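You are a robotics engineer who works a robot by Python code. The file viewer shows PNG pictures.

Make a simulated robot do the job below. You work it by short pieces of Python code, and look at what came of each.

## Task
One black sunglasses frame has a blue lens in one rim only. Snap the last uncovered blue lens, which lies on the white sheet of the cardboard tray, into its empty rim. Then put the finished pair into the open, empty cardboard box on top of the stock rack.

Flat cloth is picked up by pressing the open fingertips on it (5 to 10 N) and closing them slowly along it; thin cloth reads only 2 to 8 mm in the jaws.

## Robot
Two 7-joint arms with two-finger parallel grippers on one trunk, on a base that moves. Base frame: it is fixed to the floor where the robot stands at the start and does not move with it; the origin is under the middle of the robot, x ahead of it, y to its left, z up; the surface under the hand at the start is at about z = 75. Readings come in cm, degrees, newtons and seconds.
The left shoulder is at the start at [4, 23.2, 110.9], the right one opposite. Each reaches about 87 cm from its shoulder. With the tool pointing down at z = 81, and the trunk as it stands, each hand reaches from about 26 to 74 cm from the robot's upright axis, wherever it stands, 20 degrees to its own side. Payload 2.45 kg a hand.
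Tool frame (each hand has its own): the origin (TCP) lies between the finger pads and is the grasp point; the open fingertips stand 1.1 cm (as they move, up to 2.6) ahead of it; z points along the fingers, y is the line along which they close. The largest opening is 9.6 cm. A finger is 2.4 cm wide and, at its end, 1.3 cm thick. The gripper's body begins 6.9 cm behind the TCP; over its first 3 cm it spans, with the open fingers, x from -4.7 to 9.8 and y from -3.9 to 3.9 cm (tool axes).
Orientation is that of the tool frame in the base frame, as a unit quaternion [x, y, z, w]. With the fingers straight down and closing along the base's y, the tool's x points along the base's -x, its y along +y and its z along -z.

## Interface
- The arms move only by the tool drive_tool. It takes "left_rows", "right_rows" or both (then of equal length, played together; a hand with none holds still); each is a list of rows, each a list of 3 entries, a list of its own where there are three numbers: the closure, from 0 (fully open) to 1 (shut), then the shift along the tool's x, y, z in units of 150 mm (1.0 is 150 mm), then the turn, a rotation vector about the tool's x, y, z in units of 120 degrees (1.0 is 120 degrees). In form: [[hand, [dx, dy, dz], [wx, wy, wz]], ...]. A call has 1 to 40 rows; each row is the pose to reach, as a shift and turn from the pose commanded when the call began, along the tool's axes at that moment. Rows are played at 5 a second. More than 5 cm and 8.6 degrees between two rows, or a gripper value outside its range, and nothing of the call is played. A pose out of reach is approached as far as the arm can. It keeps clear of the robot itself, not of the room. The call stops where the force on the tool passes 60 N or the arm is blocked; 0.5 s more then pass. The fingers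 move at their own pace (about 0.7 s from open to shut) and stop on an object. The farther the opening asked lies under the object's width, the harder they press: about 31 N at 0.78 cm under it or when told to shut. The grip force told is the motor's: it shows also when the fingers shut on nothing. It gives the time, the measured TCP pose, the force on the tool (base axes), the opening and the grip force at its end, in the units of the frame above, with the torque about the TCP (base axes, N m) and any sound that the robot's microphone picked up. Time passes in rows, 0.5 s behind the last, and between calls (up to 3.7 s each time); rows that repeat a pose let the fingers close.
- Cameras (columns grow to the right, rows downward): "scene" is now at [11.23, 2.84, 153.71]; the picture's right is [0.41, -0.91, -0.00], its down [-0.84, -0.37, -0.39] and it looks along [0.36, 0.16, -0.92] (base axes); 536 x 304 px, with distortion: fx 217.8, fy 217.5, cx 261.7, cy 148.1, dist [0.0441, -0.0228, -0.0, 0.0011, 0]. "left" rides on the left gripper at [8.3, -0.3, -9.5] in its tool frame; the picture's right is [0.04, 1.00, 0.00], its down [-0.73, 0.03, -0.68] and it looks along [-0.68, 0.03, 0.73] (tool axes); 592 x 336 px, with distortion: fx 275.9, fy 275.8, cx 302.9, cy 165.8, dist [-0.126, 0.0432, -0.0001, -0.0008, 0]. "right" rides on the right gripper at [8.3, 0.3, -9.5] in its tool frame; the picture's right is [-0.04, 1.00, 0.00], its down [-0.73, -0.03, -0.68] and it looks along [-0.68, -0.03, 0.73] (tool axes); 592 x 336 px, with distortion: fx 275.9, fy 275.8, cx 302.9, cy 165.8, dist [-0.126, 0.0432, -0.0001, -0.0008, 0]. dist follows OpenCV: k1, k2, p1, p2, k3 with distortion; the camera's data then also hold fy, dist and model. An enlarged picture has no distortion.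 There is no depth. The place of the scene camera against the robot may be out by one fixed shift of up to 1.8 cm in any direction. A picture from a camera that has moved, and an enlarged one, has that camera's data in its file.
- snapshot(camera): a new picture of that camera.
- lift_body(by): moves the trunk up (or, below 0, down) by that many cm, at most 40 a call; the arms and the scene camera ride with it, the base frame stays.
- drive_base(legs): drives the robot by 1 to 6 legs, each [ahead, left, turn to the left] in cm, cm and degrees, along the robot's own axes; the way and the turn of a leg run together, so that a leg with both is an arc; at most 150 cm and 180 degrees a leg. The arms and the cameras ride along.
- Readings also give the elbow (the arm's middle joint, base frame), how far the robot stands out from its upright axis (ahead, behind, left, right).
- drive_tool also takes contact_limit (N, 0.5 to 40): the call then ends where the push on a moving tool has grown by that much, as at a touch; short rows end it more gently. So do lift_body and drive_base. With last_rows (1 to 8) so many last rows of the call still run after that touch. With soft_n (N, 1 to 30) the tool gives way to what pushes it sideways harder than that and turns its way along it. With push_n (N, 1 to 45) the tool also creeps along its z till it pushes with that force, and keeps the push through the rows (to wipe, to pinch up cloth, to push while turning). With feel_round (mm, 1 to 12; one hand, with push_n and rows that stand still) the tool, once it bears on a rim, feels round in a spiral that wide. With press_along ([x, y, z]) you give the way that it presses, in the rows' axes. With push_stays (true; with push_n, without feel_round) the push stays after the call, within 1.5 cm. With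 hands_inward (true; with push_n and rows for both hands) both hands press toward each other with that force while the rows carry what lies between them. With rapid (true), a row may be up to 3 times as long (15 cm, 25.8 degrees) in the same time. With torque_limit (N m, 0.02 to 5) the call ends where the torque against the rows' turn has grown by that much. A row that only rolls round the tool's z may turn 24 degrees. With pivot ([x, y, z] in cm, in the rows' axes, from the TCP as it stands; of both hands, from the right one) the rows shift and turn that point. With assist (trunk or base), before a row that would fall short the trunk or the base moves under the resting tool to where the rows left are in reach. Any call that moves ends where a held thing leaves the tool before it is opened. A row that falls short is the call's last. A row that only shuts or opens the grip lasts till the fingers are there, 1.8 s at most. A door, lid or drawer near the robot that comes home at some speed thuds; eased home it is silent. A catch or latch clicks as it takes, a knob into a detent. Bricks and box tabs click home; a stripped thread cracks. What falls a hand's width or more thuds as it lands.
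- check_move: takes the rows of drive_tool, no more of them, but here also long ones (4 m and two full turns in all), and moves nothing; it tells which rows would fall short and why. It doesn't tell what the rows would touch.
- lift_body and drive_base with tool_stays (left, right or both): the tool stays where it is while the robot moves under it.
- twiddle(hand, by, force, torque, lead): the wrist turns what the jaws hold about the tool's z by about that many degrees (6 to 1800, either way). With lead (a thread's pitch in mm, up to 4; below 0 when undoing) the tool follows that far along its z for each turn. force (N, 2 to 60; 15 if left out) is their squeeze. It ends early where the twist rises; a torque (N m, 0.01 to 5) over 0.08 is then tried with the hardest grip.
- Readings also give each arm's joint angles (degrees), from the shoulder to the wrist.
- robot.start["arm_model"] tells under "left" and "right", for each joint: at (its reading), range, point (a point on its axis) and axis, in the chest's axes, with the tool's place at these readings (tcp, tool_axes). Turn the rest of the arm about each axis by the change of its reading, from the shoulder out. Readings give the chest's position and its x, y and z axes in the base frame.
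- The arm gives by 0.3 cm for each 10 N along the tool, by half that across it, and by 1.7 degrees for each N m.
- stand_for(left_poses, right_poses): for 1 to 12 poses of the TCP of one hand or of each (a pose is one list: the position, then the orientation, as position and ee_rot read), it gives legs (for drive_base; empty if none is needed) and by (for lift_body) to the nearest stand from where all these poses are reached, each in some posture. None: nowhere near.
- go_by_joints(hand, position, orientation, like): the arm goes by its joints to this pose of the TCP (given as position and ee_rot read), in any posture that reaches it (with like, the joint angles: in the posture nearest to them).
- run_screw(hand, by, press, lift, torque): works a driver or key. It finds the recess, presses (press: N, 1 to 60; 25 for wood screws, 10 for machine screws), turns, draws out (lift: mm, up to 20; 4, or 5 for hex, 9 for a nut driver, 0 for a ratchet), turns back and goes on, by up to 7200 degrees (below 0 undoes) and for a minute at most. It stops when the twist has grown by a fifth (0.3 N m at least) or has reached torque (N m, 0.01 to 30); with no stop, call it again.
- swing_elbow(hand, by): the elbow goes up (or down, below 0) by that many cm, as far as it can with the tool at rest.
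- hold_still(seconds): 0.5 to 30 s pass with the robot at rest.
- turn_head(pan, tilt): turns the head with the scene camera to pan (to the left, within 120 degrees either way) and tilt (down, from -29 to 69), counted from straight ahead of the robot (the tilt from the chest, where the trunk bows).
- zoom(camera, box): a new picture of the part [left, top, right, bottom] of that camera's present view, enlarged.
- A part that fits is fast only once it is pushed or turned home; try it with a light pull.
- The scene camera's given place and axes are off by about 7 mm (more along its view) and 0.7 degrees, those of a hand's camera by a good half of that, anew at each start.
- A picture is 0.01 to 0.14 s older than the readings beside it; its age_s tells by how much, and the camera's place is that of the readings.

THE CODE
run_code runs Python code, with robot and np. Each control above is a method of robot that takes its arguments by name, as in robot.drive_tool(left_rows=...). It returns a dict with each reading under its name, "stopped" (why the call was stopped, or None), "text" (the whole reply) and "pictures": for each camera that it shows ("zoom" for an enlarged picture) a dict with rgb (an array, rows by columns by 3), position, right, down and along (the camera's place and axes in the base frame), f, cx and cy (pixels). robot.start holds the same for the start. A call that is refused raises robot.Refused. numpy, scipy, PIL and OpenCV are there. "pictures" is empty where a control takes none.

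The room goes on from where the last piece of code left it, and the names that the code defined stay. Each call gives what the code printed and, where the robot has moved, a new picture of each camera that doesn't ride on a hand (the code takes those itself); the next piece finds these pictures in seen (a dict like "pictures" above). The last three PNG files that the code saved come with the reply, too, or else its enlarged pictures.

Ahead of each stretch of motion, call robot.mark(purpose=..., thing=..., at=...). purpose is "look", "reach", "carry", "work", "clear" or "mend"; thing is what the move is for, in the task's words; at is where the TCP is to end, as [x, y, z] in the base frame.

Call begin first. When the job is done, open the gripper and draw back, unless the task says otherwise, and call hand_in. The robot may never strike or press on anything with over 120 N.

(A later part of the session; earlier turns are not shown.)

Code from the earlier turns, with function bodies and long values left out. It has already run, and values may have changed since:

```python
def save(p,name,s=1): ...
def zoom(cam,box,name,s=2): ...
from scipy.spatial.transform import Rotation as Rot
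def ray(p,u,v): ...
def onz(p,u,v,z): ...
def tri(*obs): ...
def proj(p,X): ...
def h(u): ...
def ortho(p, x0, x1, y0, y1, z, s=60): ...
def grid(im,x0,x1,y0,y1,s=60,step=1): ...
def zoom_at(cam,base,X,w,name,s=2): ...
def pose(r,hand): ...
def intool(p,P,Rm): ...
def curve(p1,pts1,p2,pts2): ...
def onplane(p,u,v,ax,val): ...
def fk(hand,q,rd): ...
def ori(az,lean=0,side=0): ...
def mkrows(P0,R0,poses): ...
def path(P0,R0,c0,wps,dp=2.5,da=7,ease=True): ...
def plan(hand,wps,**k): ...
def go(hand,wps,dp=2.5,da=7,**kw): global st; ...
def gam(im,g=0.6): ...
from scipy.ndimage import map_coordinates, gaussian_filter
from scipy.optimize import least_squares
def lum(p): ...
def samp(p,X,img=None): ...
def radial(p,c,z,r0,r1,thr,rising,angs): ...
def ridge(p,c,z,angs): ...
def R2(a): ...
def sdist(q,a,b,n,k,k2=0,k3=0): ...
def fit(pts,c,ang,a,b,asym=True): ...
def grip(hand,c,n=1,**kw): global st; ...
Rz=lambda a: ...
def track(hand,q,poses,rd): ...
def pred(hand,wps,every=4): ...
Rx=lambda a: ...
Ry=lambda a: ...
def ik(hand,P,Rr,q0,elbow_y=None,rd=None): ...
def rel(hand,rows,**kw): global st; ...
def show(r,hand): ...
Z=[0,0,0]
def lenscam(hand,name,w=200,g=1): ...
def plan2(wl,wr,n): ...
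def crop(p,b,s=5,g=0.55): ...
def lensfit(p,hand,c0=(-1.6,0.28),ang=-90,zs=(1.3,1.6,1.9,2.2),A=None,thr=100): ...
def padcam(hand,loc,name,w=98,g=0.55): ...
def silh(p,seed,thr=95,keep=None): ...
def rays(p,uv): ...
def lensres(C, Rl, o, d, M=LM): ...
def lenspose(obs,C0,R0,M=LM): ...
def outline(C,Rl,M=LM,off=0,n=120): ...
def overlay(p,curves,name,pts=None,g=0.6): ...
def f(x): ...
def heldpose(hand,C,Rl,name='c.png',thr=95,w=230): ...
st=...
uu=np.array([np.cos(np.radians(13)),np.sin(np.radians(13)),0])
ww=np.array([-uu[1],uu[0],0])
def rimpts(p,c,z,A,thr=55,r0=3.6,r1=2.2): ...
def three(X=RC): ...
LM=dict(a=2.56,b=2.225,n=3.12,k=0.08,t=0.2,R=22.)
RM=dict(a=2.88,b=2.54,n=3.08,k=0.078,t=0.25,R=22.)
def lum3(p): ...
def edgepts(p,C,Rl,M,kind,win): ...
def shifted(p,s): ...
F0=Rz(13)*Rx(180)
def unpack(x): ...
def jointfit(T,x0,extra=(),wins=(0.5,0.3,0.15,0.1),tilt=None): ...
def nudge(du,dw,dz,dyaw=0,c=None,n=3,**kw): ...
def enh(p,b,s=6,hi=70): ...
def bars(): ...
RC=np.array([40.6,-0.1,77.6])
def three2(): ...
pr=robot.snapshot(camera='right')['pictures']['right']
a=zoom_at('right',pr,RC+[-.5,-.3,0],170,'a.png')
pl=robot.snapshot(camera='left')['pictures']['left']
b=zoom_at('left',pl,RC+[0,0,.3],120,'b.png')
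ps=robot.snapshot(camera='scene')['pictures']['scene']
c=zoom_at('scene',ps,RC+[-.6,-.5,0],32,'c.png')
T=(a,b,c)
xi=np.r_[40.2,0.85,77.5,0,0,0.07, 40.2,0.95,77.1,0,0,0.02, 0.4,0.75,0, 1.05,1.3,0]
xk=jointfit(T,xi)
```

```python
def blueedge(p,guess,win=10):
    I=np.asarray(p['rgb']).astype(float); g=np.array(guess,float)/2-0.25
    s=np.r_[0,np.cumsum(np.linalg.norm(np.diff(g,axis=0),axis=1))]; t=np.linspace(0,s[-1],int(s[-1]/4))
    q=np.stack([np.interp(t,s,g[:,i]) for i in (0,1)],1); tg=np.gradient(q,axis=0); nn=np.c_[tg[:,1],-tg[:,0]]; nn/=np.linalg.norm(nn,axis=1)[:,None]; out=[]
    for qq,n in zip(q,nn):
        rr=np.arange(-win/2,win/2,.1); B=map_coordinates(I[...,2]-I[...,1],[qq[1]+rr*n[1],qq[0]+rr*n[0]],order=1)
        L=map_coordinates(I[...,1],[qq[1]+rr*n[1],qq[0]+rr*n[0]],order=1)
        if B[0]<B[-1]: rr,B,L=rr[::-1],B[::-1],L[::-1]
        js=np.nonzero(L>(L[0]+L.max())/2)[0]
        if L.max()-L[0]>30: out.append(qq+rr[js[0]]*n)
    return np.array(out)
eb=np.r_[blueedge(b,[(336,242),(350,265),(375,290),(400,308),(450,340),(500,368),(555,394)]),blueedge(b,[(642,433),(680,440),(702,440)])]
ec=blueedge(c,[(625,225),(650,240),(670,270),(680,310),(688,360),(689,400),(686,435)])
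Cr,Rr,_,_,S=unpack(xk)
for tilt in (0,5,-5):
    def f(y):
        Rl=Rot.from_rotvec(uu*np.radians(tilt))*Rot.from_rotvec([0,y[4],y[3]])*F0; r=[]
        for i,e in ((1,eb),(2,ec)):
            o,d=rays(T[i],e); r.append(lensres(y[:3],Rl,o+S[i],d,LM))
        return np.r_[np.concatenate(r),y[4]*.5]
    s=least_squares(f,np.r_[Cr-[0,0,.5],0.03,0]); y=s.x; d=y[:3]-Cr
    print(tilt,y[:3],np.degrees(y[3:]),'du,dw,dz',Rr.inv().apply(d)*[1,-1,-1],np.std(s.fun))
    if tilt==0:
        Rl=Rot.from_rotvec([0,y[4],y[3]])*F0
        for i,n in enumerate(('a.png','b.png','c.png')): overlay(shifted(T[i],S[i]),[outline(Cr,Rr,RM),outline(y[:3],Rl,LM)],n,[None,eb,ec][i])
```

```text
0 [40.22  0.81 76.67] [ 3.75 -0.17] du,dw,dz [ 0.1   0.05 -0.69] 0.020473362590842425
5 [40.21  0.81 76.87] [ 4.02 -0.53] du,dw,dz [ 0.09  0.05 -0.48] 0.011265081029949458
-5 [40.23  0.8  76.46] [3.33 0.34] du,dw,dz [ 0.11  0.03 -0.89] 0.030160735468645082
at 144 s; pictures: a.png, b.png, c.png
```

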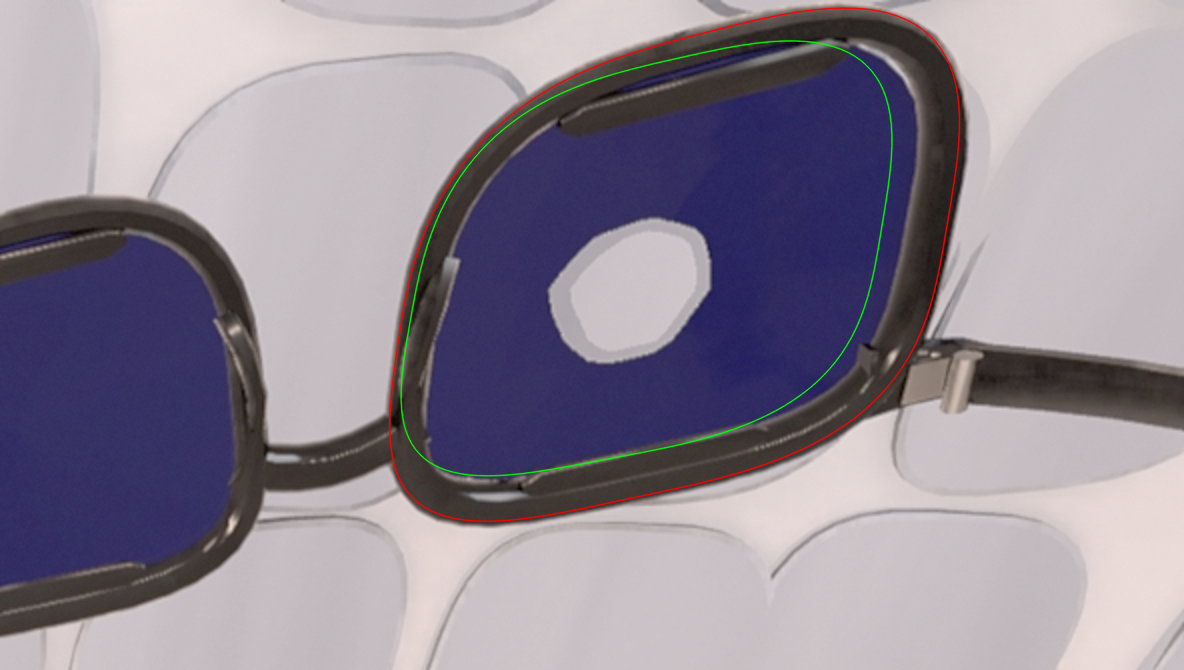

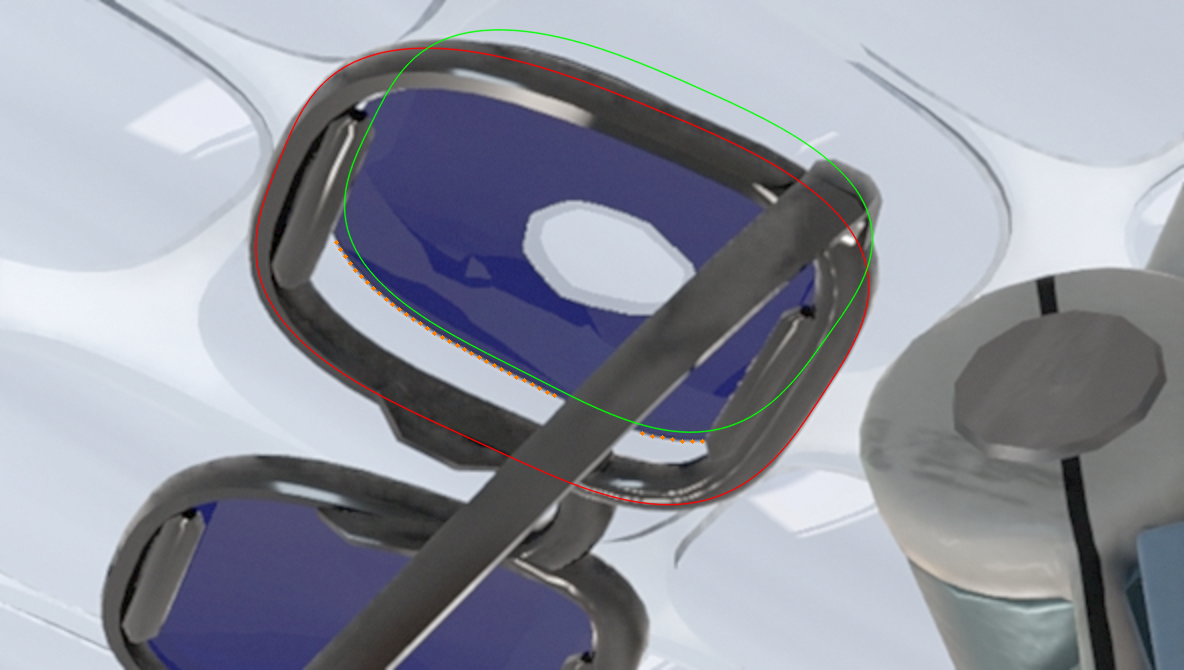

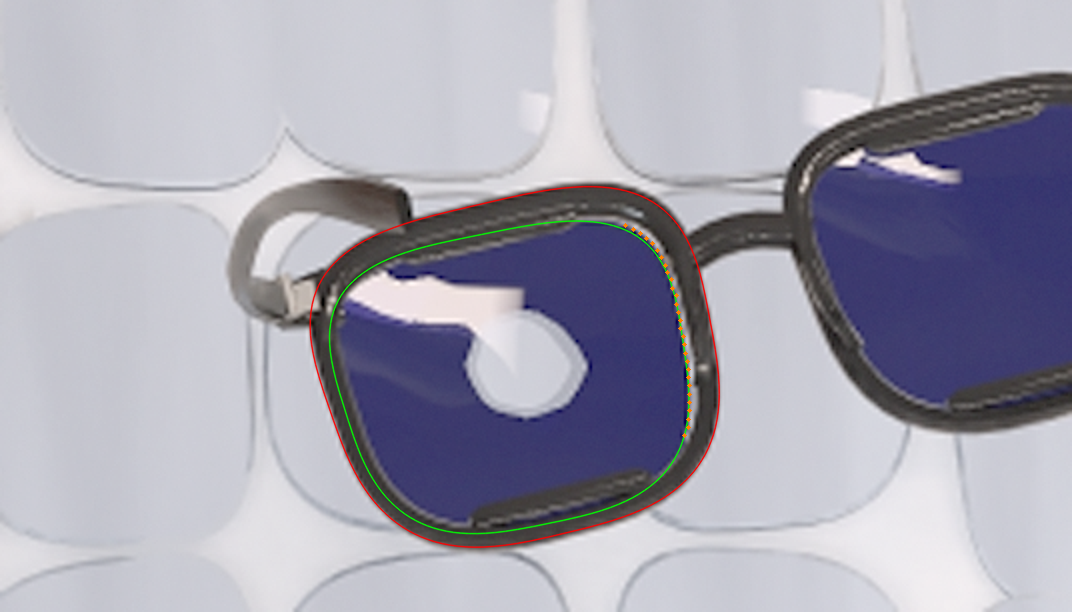

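```python
P,Rr_=pose(st,'right'); Cc=xk[:3].copy()
u2=np.array([np.cos(np.radians(17.5)),np.sin(np.radians(17.5)),0]); w2=np.array([-u2[1],u2[0],0])
Q=Rot.from_rotvec([0,0,np.radians(-1.2)])
Pn=Cc+Q.apply(P-Cc)+0.07*u2+0.05*w2; d=Pn-P; print(d)
robot.mark(purpose='mend',thing='black sunglasses frame',at=(Pn+[0,0,-0.5]).tolist())
nudge(d@uu,d@ww,-0.5,-1.2,n=3,contact_limit=3)
T=three2()
```

```text
[-0.18  0.01  0.  ]
stopped: None t 144.5 {'position': [42.98, -10.36, 87.61], 'ee_rot': [-0.046, 0.999, -0.014, 0.0], 'wrist_force': [-0.6, -0.3, -0.3], 'torque': [0.02, -0.02, 0.04], 'finger_gap': 0.35, 'grasp_force': 27.8, 'joint angles': [58.4, 29.7, -86.3, 96.8, -119.8, 82.9, -116.8], 'elbow': [28.68, -37.62, 114.75]} {}
at 145 s; pictures: scene, a.png, b.png, c.png
```

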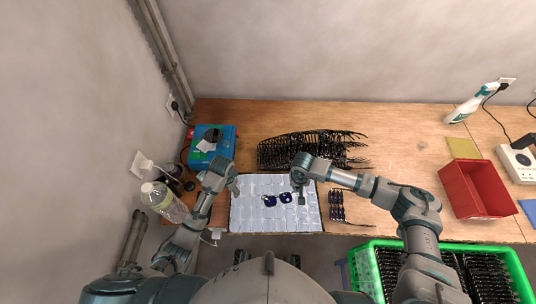

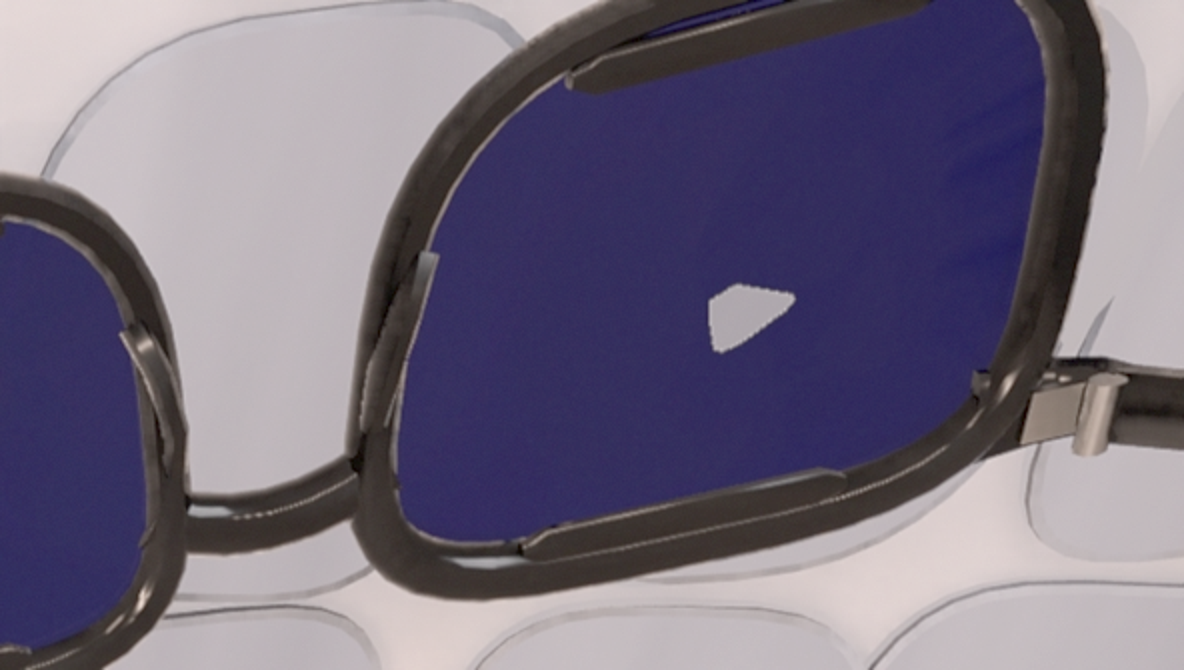

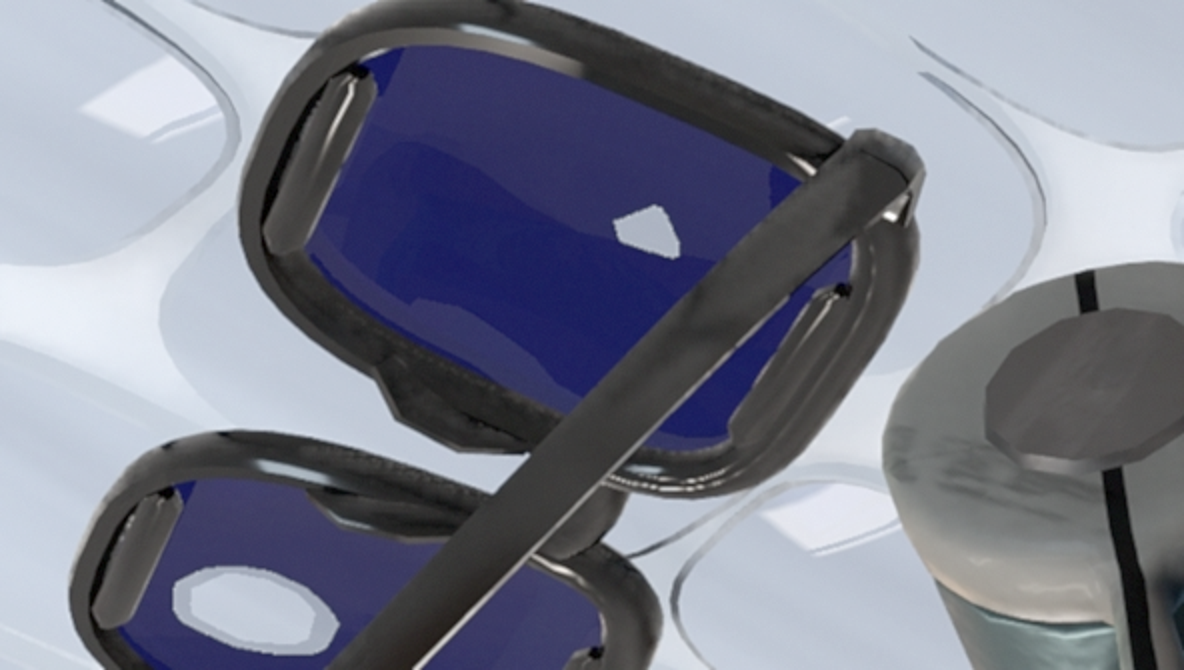

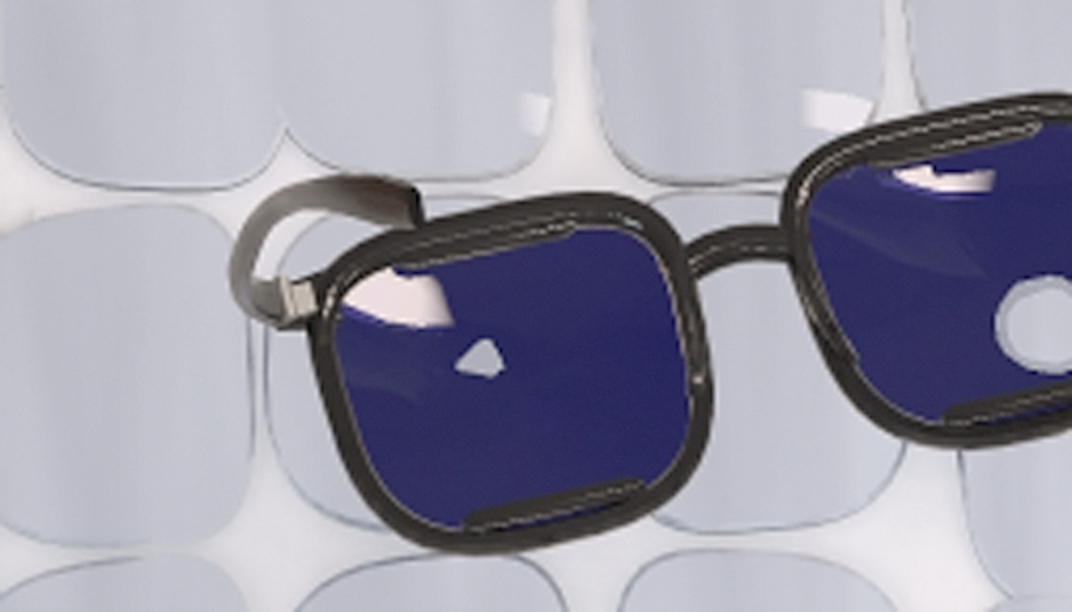

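```python
P,Rr_=pose(st,'right'); Pg3=P.copy(); Rg3=Rr_
RC=np.array([40.4,0.3,77.3])
robot.mark(purpose='reach',thing='empty rim of the sunglasses frame',at=(RC-0.7*w2+[0,0,3.5]).tolist())
go('right',[(P,Rr_,0.85),(P+[0,0,0.05],Rr_,0.7),(P+[0,0,1.5],Rr_,0.6),(P+[0,0.2,8.8],Rr_,0.6),([42.2,-5.5,96.5],ori(140),0.6),(RC+0.3*u2-3.0*w2+[0,0,18],ori(109,2),0.6),(RC+0.2*u2-2.6*w2+[0,0,8.3],ori(107,3),0.6)],dp=2.5,da=8)
T=three(RC)
```

```text
stopped: None t 149.1 {'position': [41.36, -2.02, 85.53], 'ee_rot': [0.593, 0.805, 0.015, -0.02], 'wrist_force': [0.0, -0.9, 0.4], 'torque': [0.0, 0.02, 0.01], 'finger_gap': 3.81, 'grasp_force': 0.0, 'joint angles': [48.4, 18.8, -77.1, 91.1, -127.6, 86.0, -39.2], 'elbow': [27.47, -31.45, 109.4]} {}
at 149 s; pictures: scene, a.png, b.png, c.png
```

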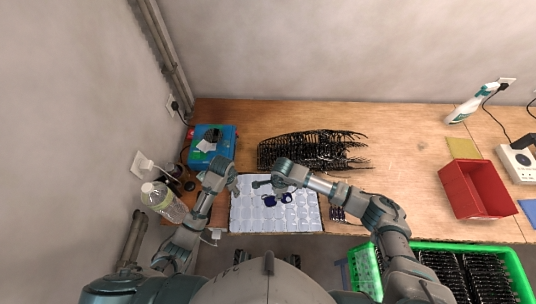

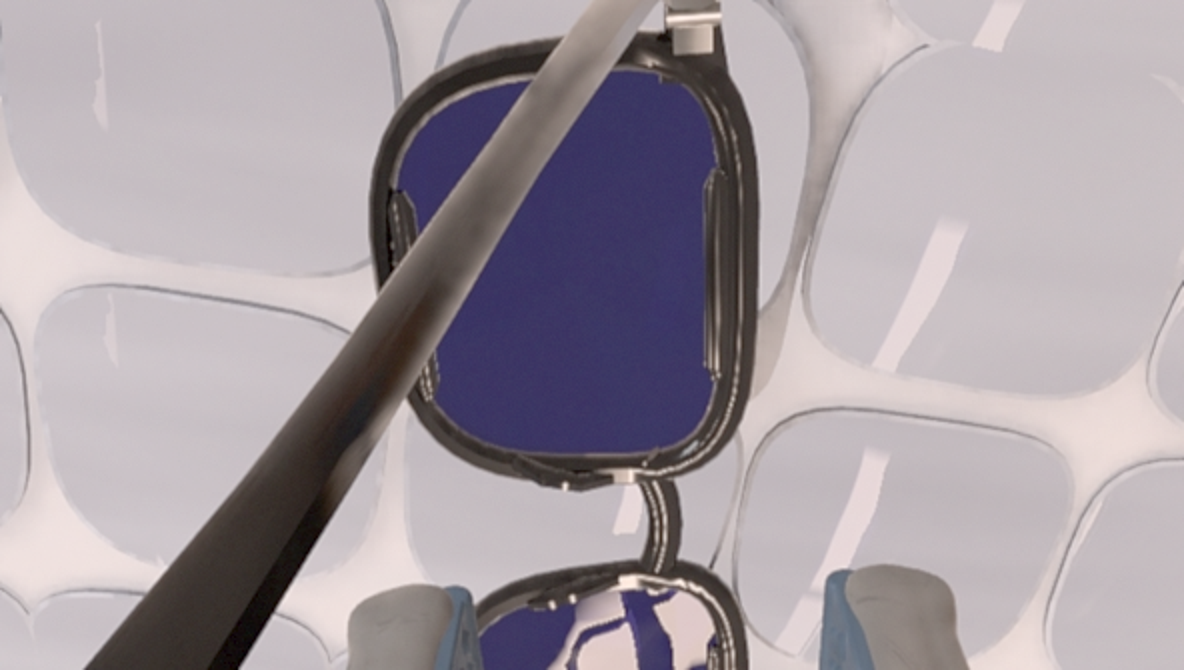

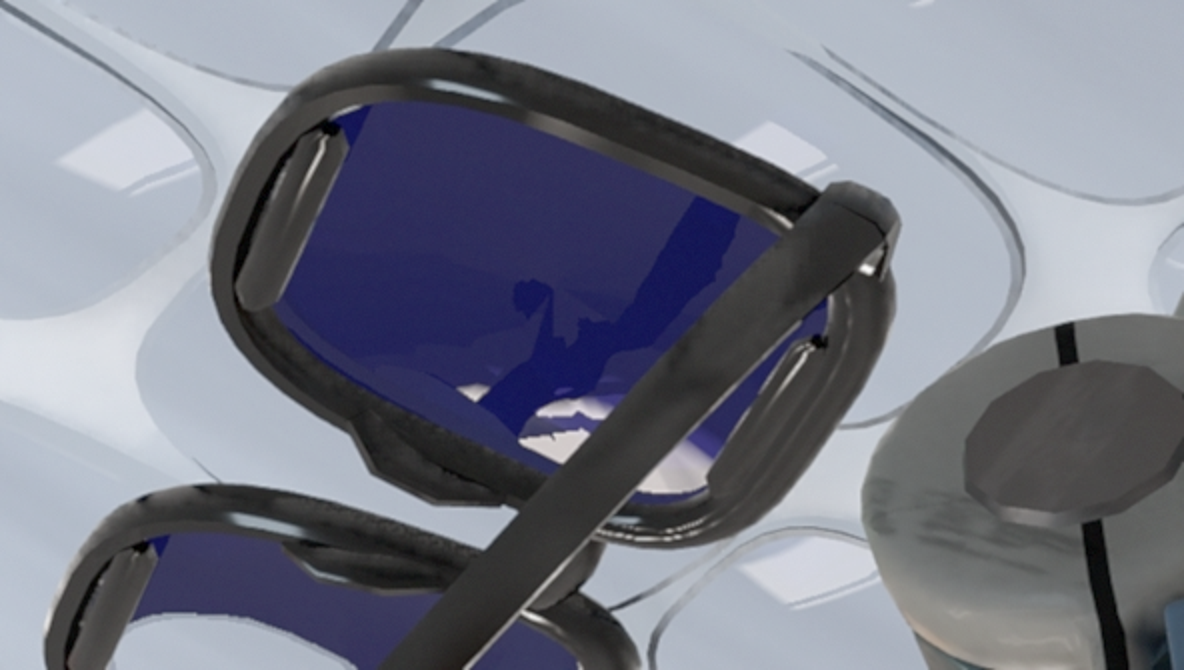

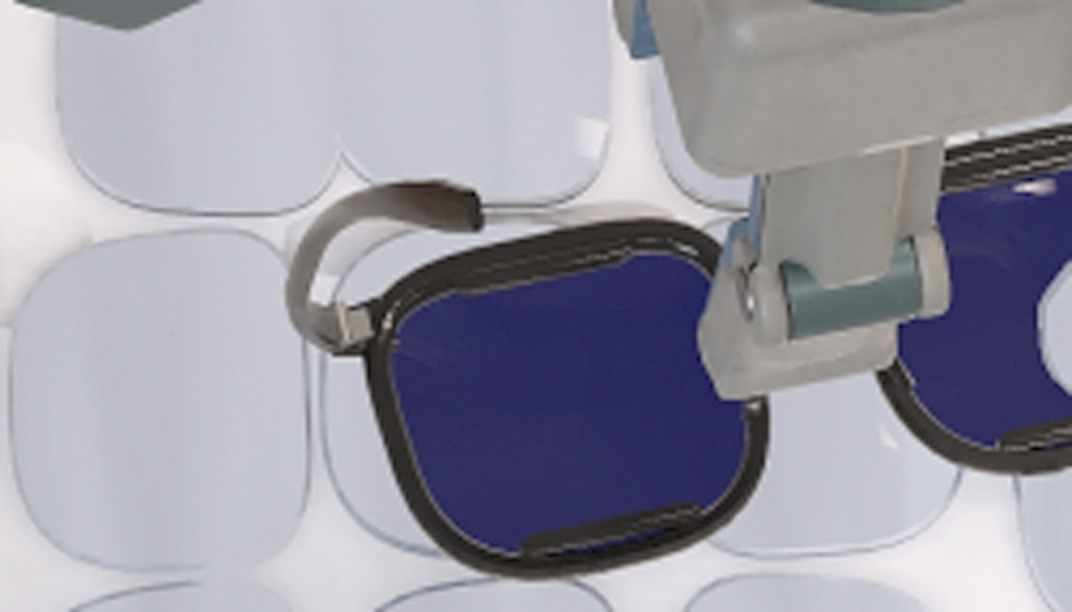

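```python
a=T[0]
for z in (77.0,77.4,77.8):
    q=[onz(a,h(u),h(v),z) for u,v in ((716,175),(712,375),(398,195),(428,395))]
    m1=(q[0]+q[1])/2; m2=(q[2]+q[3])/2; dd=(q[0]-q[1])+(q[2]-q[3])
    print(z,(m1+m2)/2,np.linalg.norm(m1-m2),np.degrees(np.arctan2(dd[1],dd[0])))
P,Rr_=pose(st,'right')
for s_ in (-1,1):
    print(proj(a,P+Rr_.apply([1.0,s_*1.905,2.2]))*2)
```

```text
77.0 [40.14 -0.32 77.  ] 4.086358623321551 107.59347914246233
77.4 [40.13 -0.2  77.4 ] 3.997476434668544 107.59347914246237
77.8 [40.11 -0.07 77.8 ] 3.9085942460155514 107.5934791424624
[[429.53 581.65]]
[[801.21 568.89]]
at 149 s; pictures: none, as the robot has not moved
```

```python
RC=np.array([39.8,-0.35,77.3])
go('right',[(RC-1.5*w2+[0,0,4.8],ori(107.6,2),.6),(RC-0.6*w2+[0,0,3.4],ori(107.6,1.5),.6)],dp=1.0,da=2,contact_limit=3)
T=three(RC)
```

```text
stopped: None t 151.8 {'position': [39.98, -0.83, 80.69], 'ee_rot': [0.593, 0.805, 0.009, -0.012], 'wrist_force': [-1.1, 0.2, 0.4], 'torque': [-0.03, 0.0, -0.02], 'finger_gap': 3.81, 'grasp_force': 0.1, 'joint angles': [45.4, 15.7, -80.3, 85.4, -131.6, 81.5, -38.9], 'elbow': [26.54, -29.4, 107.48]} {}
at 152 s; pictures: scene, a.png, b.png, c.png
```

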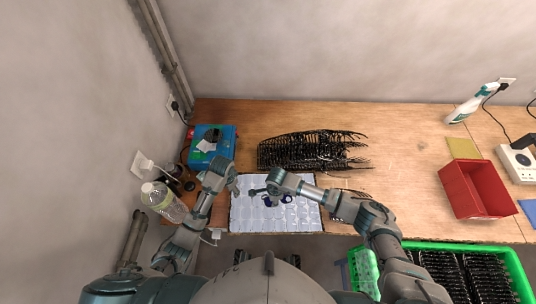

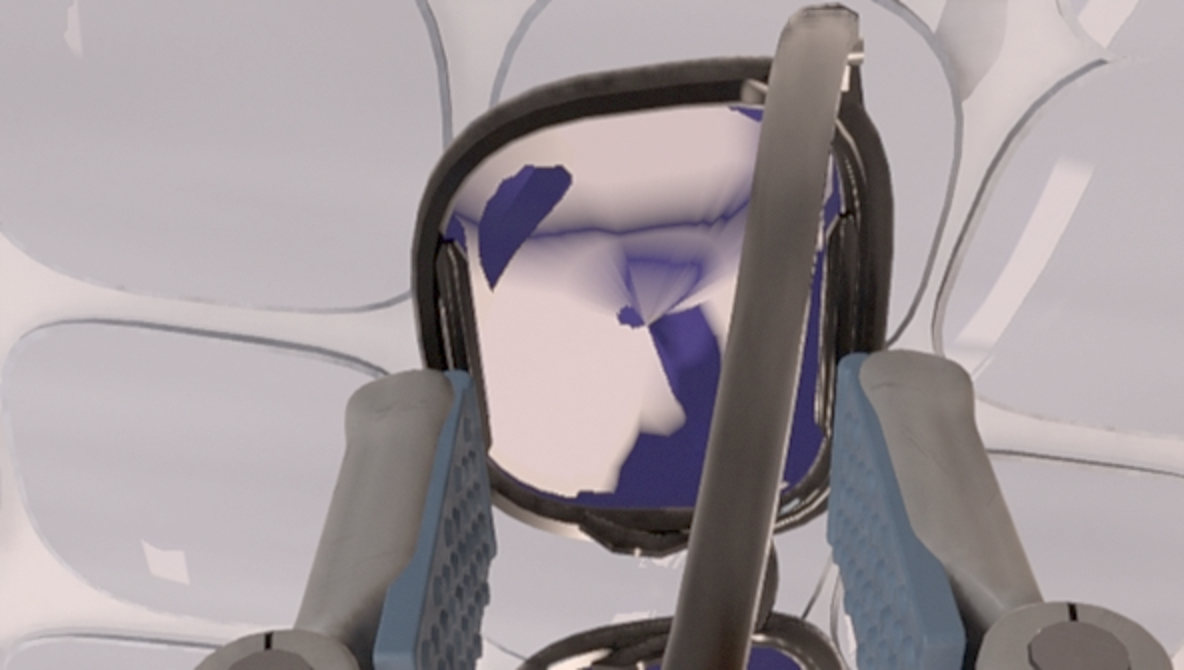

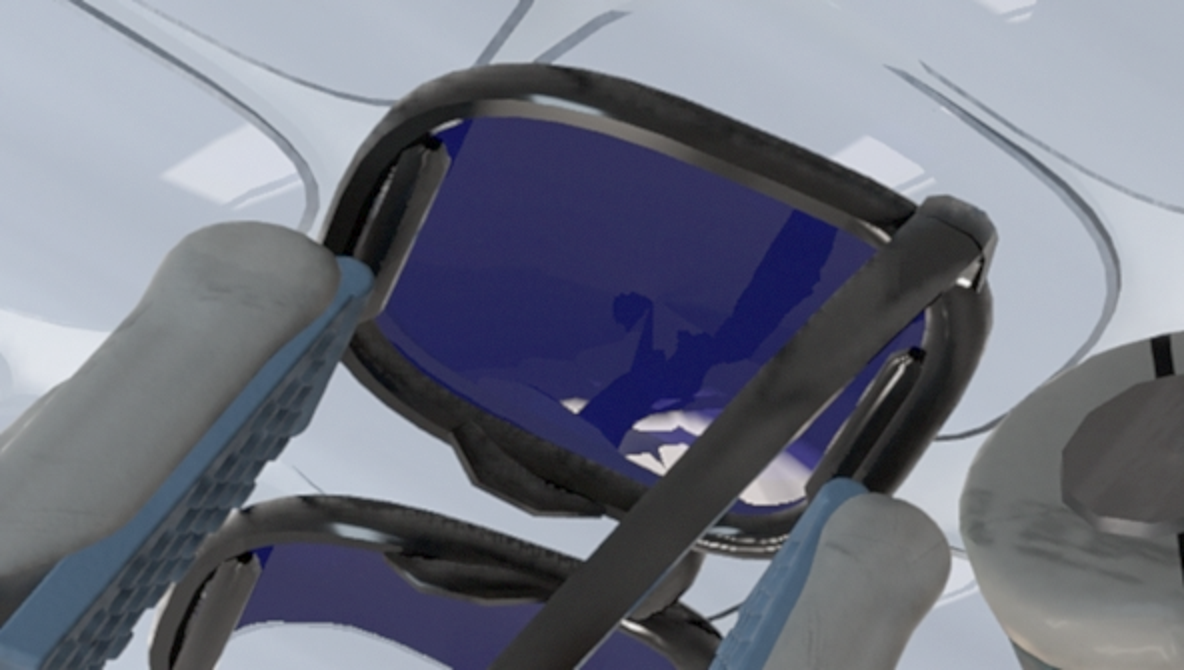

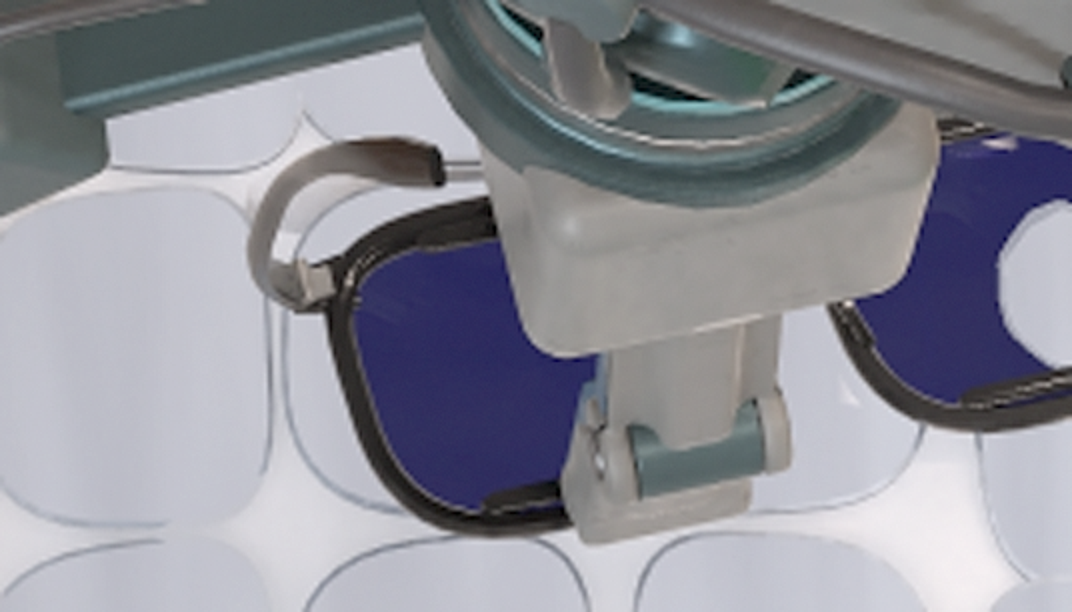

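```python
P,Rr_=pose(st,'right'); Pp=P+0.7*w2-0.08*u2
robot.mark(purpose='work',thing='blue lens, snap it into the empty rim',at=[Pp[0],Pp[1],79.3])
go('right',[(Pp+[0,0,-0.25],ori(107.6,3),.6)],dp=0.3,da=1,contact_limit=3)
P,Rr_=pose(st,'right'); dn=Rr_.inv().apply([0,0,-1])
rel('right',[(.6,dn*0.12*i,Z) for i in range(1,16)],contact_limit=8)
print(st['text'][:300])
T=three(RC+[0,.4,0])
```

```text
stopped: None t 152.8 {'position': [39.67, -0.15, 80.5], 'ee_rot': [0.59, 0.807, 0.014, -0.022], 'wrist_force': [0.0, 0.3, -0.4], 'torque': [-0.04, 0.01, 0.03], 'finger_gap': 3.81, 'grasp_force': 0.2, 'joint angles': [45.0, 15.4, -80.1, 84.9, -131.0, 80.5, -39.5], 'elbow': [26.09, -29.32, 107.16]} {}
stopped: stopped in row 8 (right hand): the force on the tool changed by as much as was asked; the commanded pose now lies on the row's line, as far along as the tool got t 155.0 {'position': [39.76, -0.23, 80.07], 'ee_rot': [0.59, 0.807, 0.014, -0.022], 'wrist_force': [0.1, -0.1, 3.2], 'torque': [-0.03, -0.04, 0.01], 'finger_gap': 3.81, 'grasp_force': 0.2, 'joint angles': [44.8, 15.2, -80.4, 84.3, -131.2, 80.1, -39.7], 'elbow': [26.35, -29.64, 107.13]} {'heard': 'snap'}
t: 155.0
left_position: [40.98, 17.55, 86.05]
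left_ee_rot: [0.299, 0.954, 0.0, -0.001]
left_wrist_force: [-0.3, -0.2, 0.3]
left_torque: [-0.02, -0.01, 0.02]
left_finger_gap: 6.13
left_grasp_force: 0.1
left_joint angles: [12.3, 10.5, -19.2, 102.9, 14.6, -110.5, -12.5]
left_elbow: [12.01, 28.31, 98.64
at 155 s; pictures: scene, a.png, b.png, c.png
```

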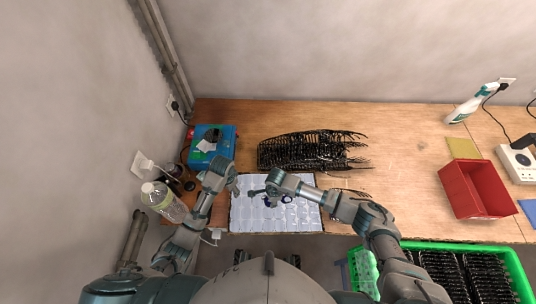

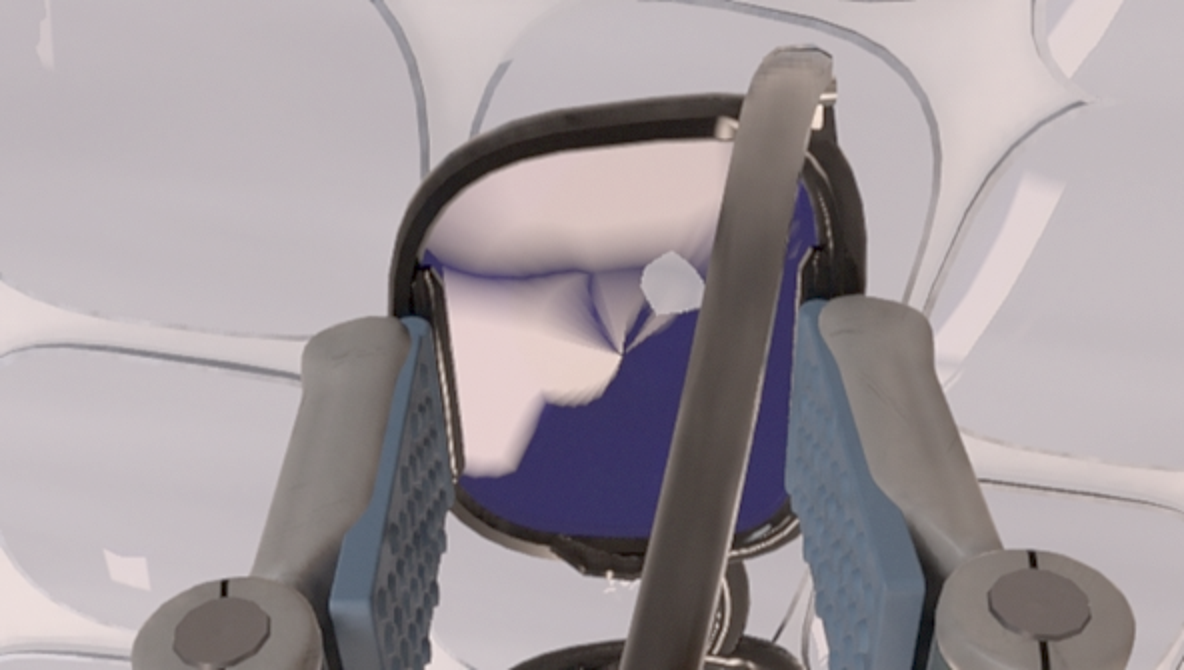

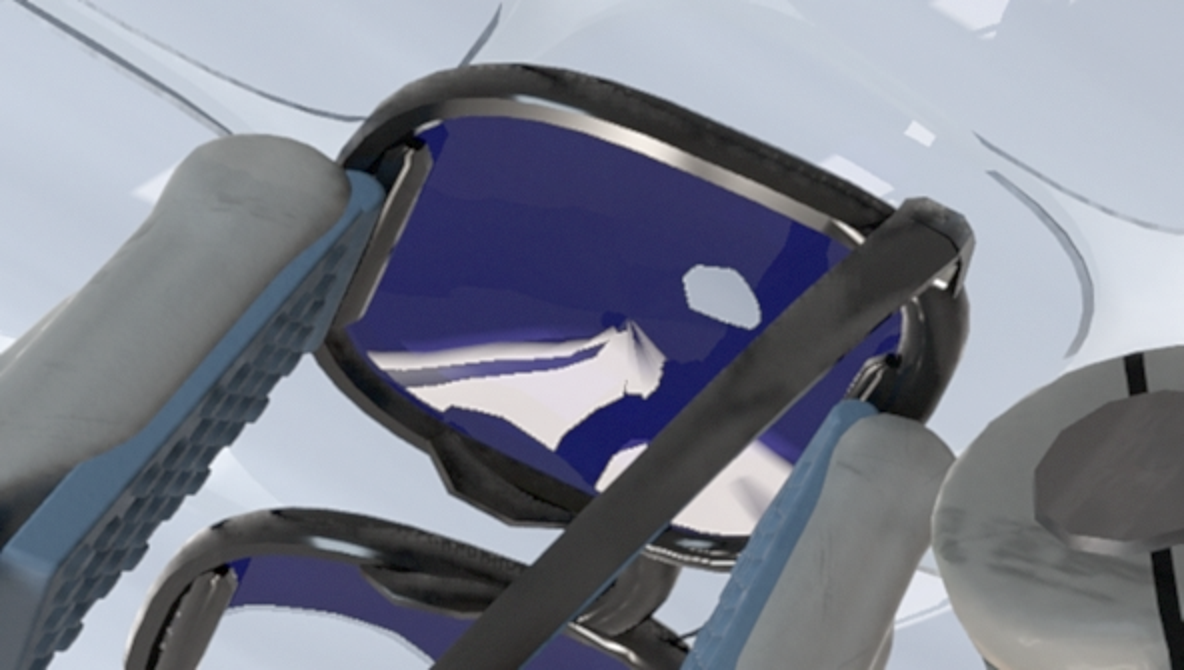

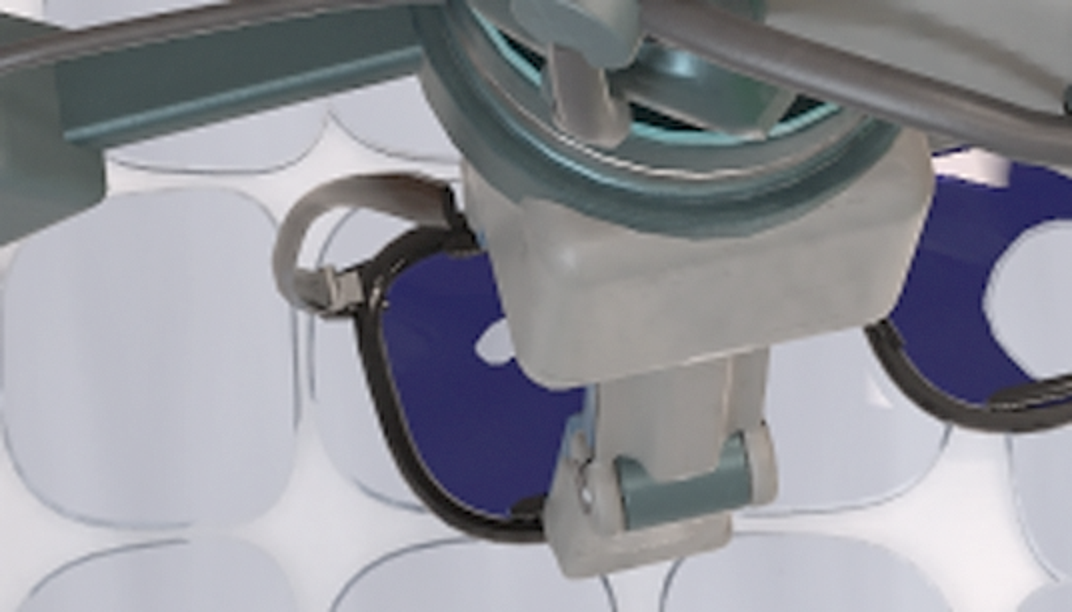

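```python
rel('right',[(.6,Z,Z)]*4,push_n=15)
print(st.get('heard'))
P,Rr_=pose(st,'right')
robot.mark(purpose='clear',thing='blue lens, snapped into the rim',at=(P-2.6*w2+[0,0,6]).tolist())
go('right',[(P+[0,0,0.7],ori(107.6,3),.6),(P-0.3*w2+[0,0,1.6],ori(107.6,3),.6),(P-2.6*w2+0.2*u2+[0,0,6],ori(107.6,2),.6)],dp=1.5)
T=three(RC+[0,.4,0])
ps=robot.snapshot(camera='scene')['pictures']['scene']; zs10=zoom_at('scene',ps,[40.5,-4,80],60,'c.png')
```

```text
stopped: None t 155.9 {'position': [39.74, -0.21, 80.07], 'ee_rot': [0.59, 0.807, 0.015, -0.02], 'wrist_force': [0.7, -0.1, 15.8], 'mean force': [-0.3, -0.98, 10.4], 'torque': [-0.15, -0.04, 0.0], 'finger_gap': 3.95, 'grasp_force': 3.1, 'joint angles': [44.8, 15.0, -80.5, 83.8, -131.4, 79.7, -39.8], 'elbow': [26.06, -29.31, 107.45]} {}
None
stopped: None t 157.6 {'position': [40.72, -2.71, 85.46], 'ee_rot': [0.59, 0.807, 0.007, -0.016], 'wrist_force': [0.0, -0.2, 0.2], 'torque': [0.0, -0.01, -0.01], 'finger_gap': 3.76, 'grasp_force': 0.1, 'joint angles': [48.7, 19.9, -78.4, 92.6, -127.4, 86.2, -38.3], 'elbow': [27.49, -32.12, 109.33]} {}
at 158 s; pictures: scene, a.png, b.png, c.png
```

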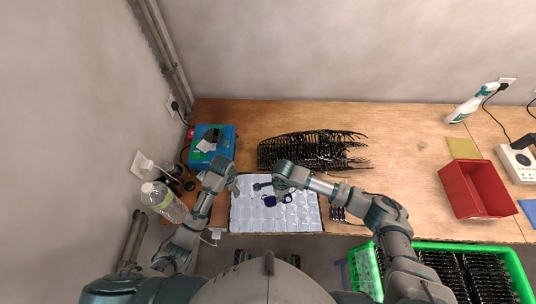

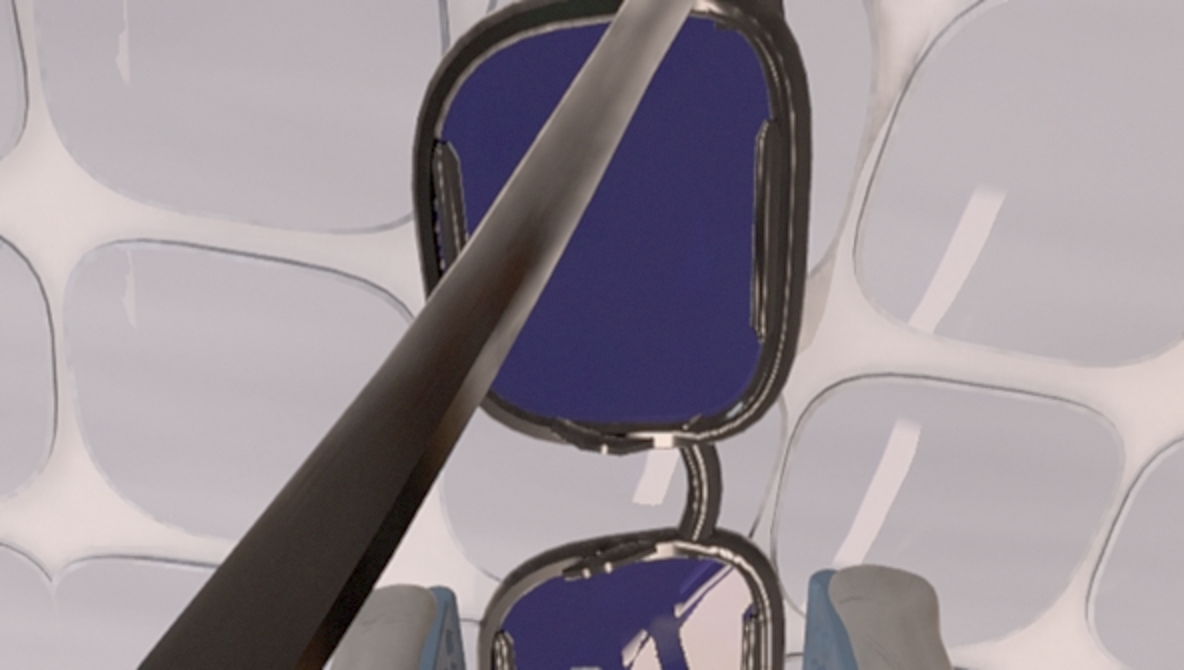

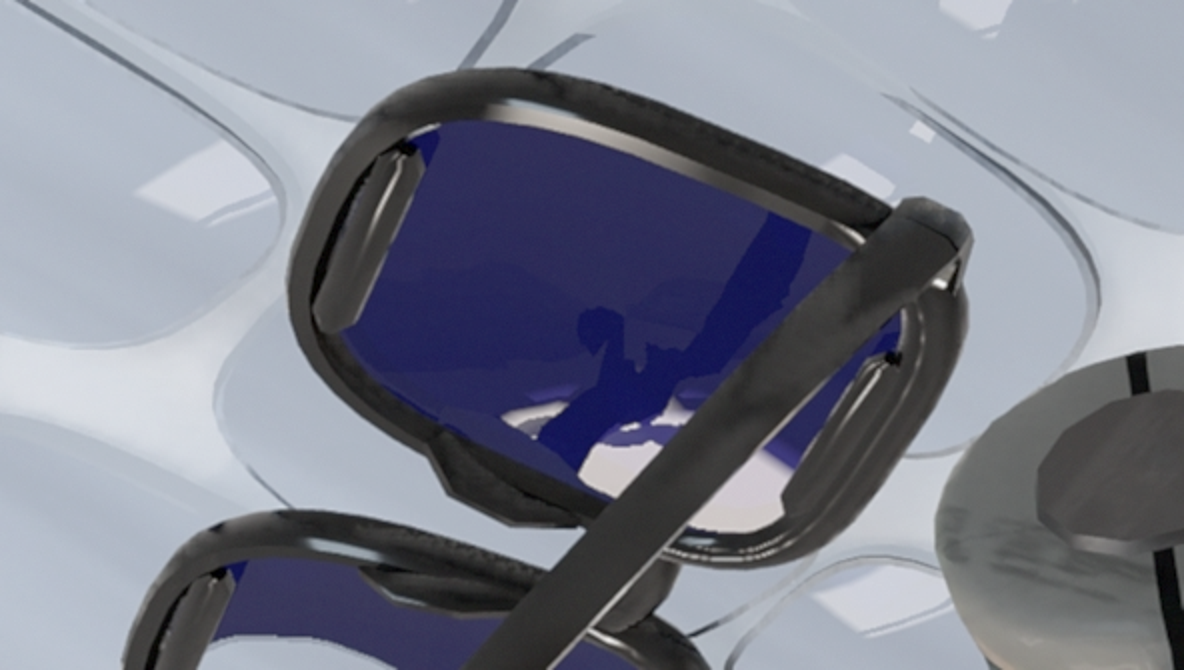

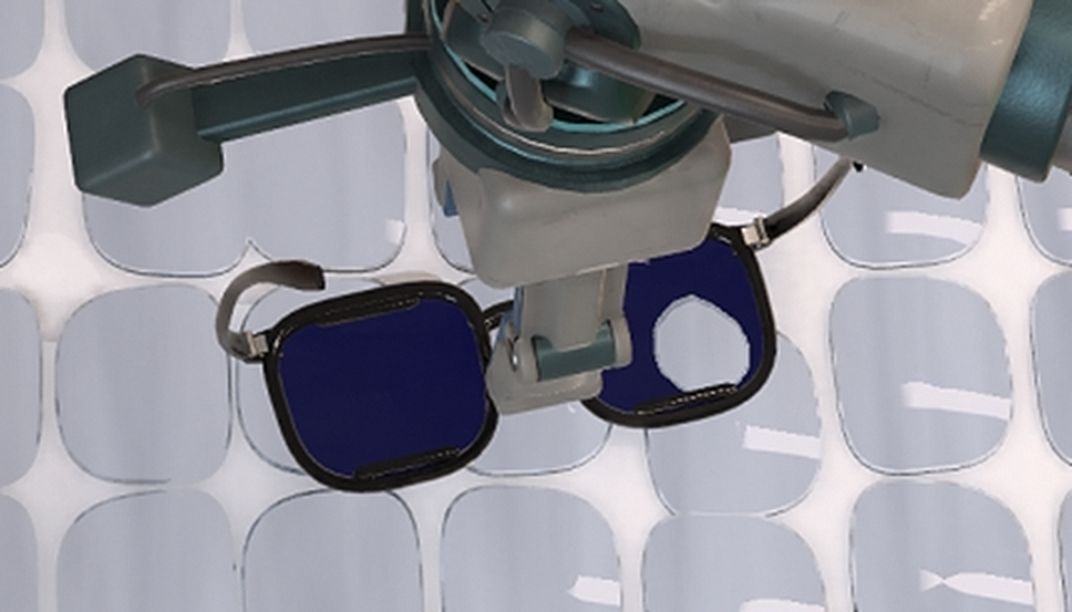

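```python
hg=onz(zs10,h(757),h(232),78.2); hgl=onz(zs10,h(254),h(346),78.2); fy=np.degrees(np.arctan2(hg[0]-hgl[0],hgl[1]-hg[1])); print(hg,hgl,fy,onz(zs10,h(858),h(165),92))
Pg=np.array([hg[0]-0.9,hg[1]+0.0,87.6]); Rg=ori(fy+173,0,-1.5)
robot.mark(purpose='reach',thing='finished pair of sunglasses (right temple)',at=Pg.tolist())
go('right',[([41.3,-3.2,92],ori(112),0.6),([41.8,-5.5,96.3],ori(143),0.6),(Pg+[0,0.3,8.6],ori(fy+173,0,-2),0.6)],dp=2.5,da=8)
R10=robot.snapshot(camera='right')['pictures']['right']; save(R10,'a.png',2)
```

```text
[43.63 -9.66 78.2 ] [39.46  3.05 78.2 ] 18.170864995631586 [ 40.18 -10.39  92.  ]
stopped: None t 160.7 {'position': [42.66, -9.43, 96.07], 'ee_rot': [-0.097, 0.995, -0.016, 0.003], 'wrist_force': [0.6, -0.1, 0.6], 'torque': [0.0, -0.01, -0.03], 'finger_gap': 3.76, 'grasp_force': 0.2, 'joint angles': [66.2, 31.1, -84.4, 105.7, -112.9, 90.1, -117.4], 'elbow': [30.49, -38.51, 118.64]} {}
at 161 s; pictures: scene, a.png
```

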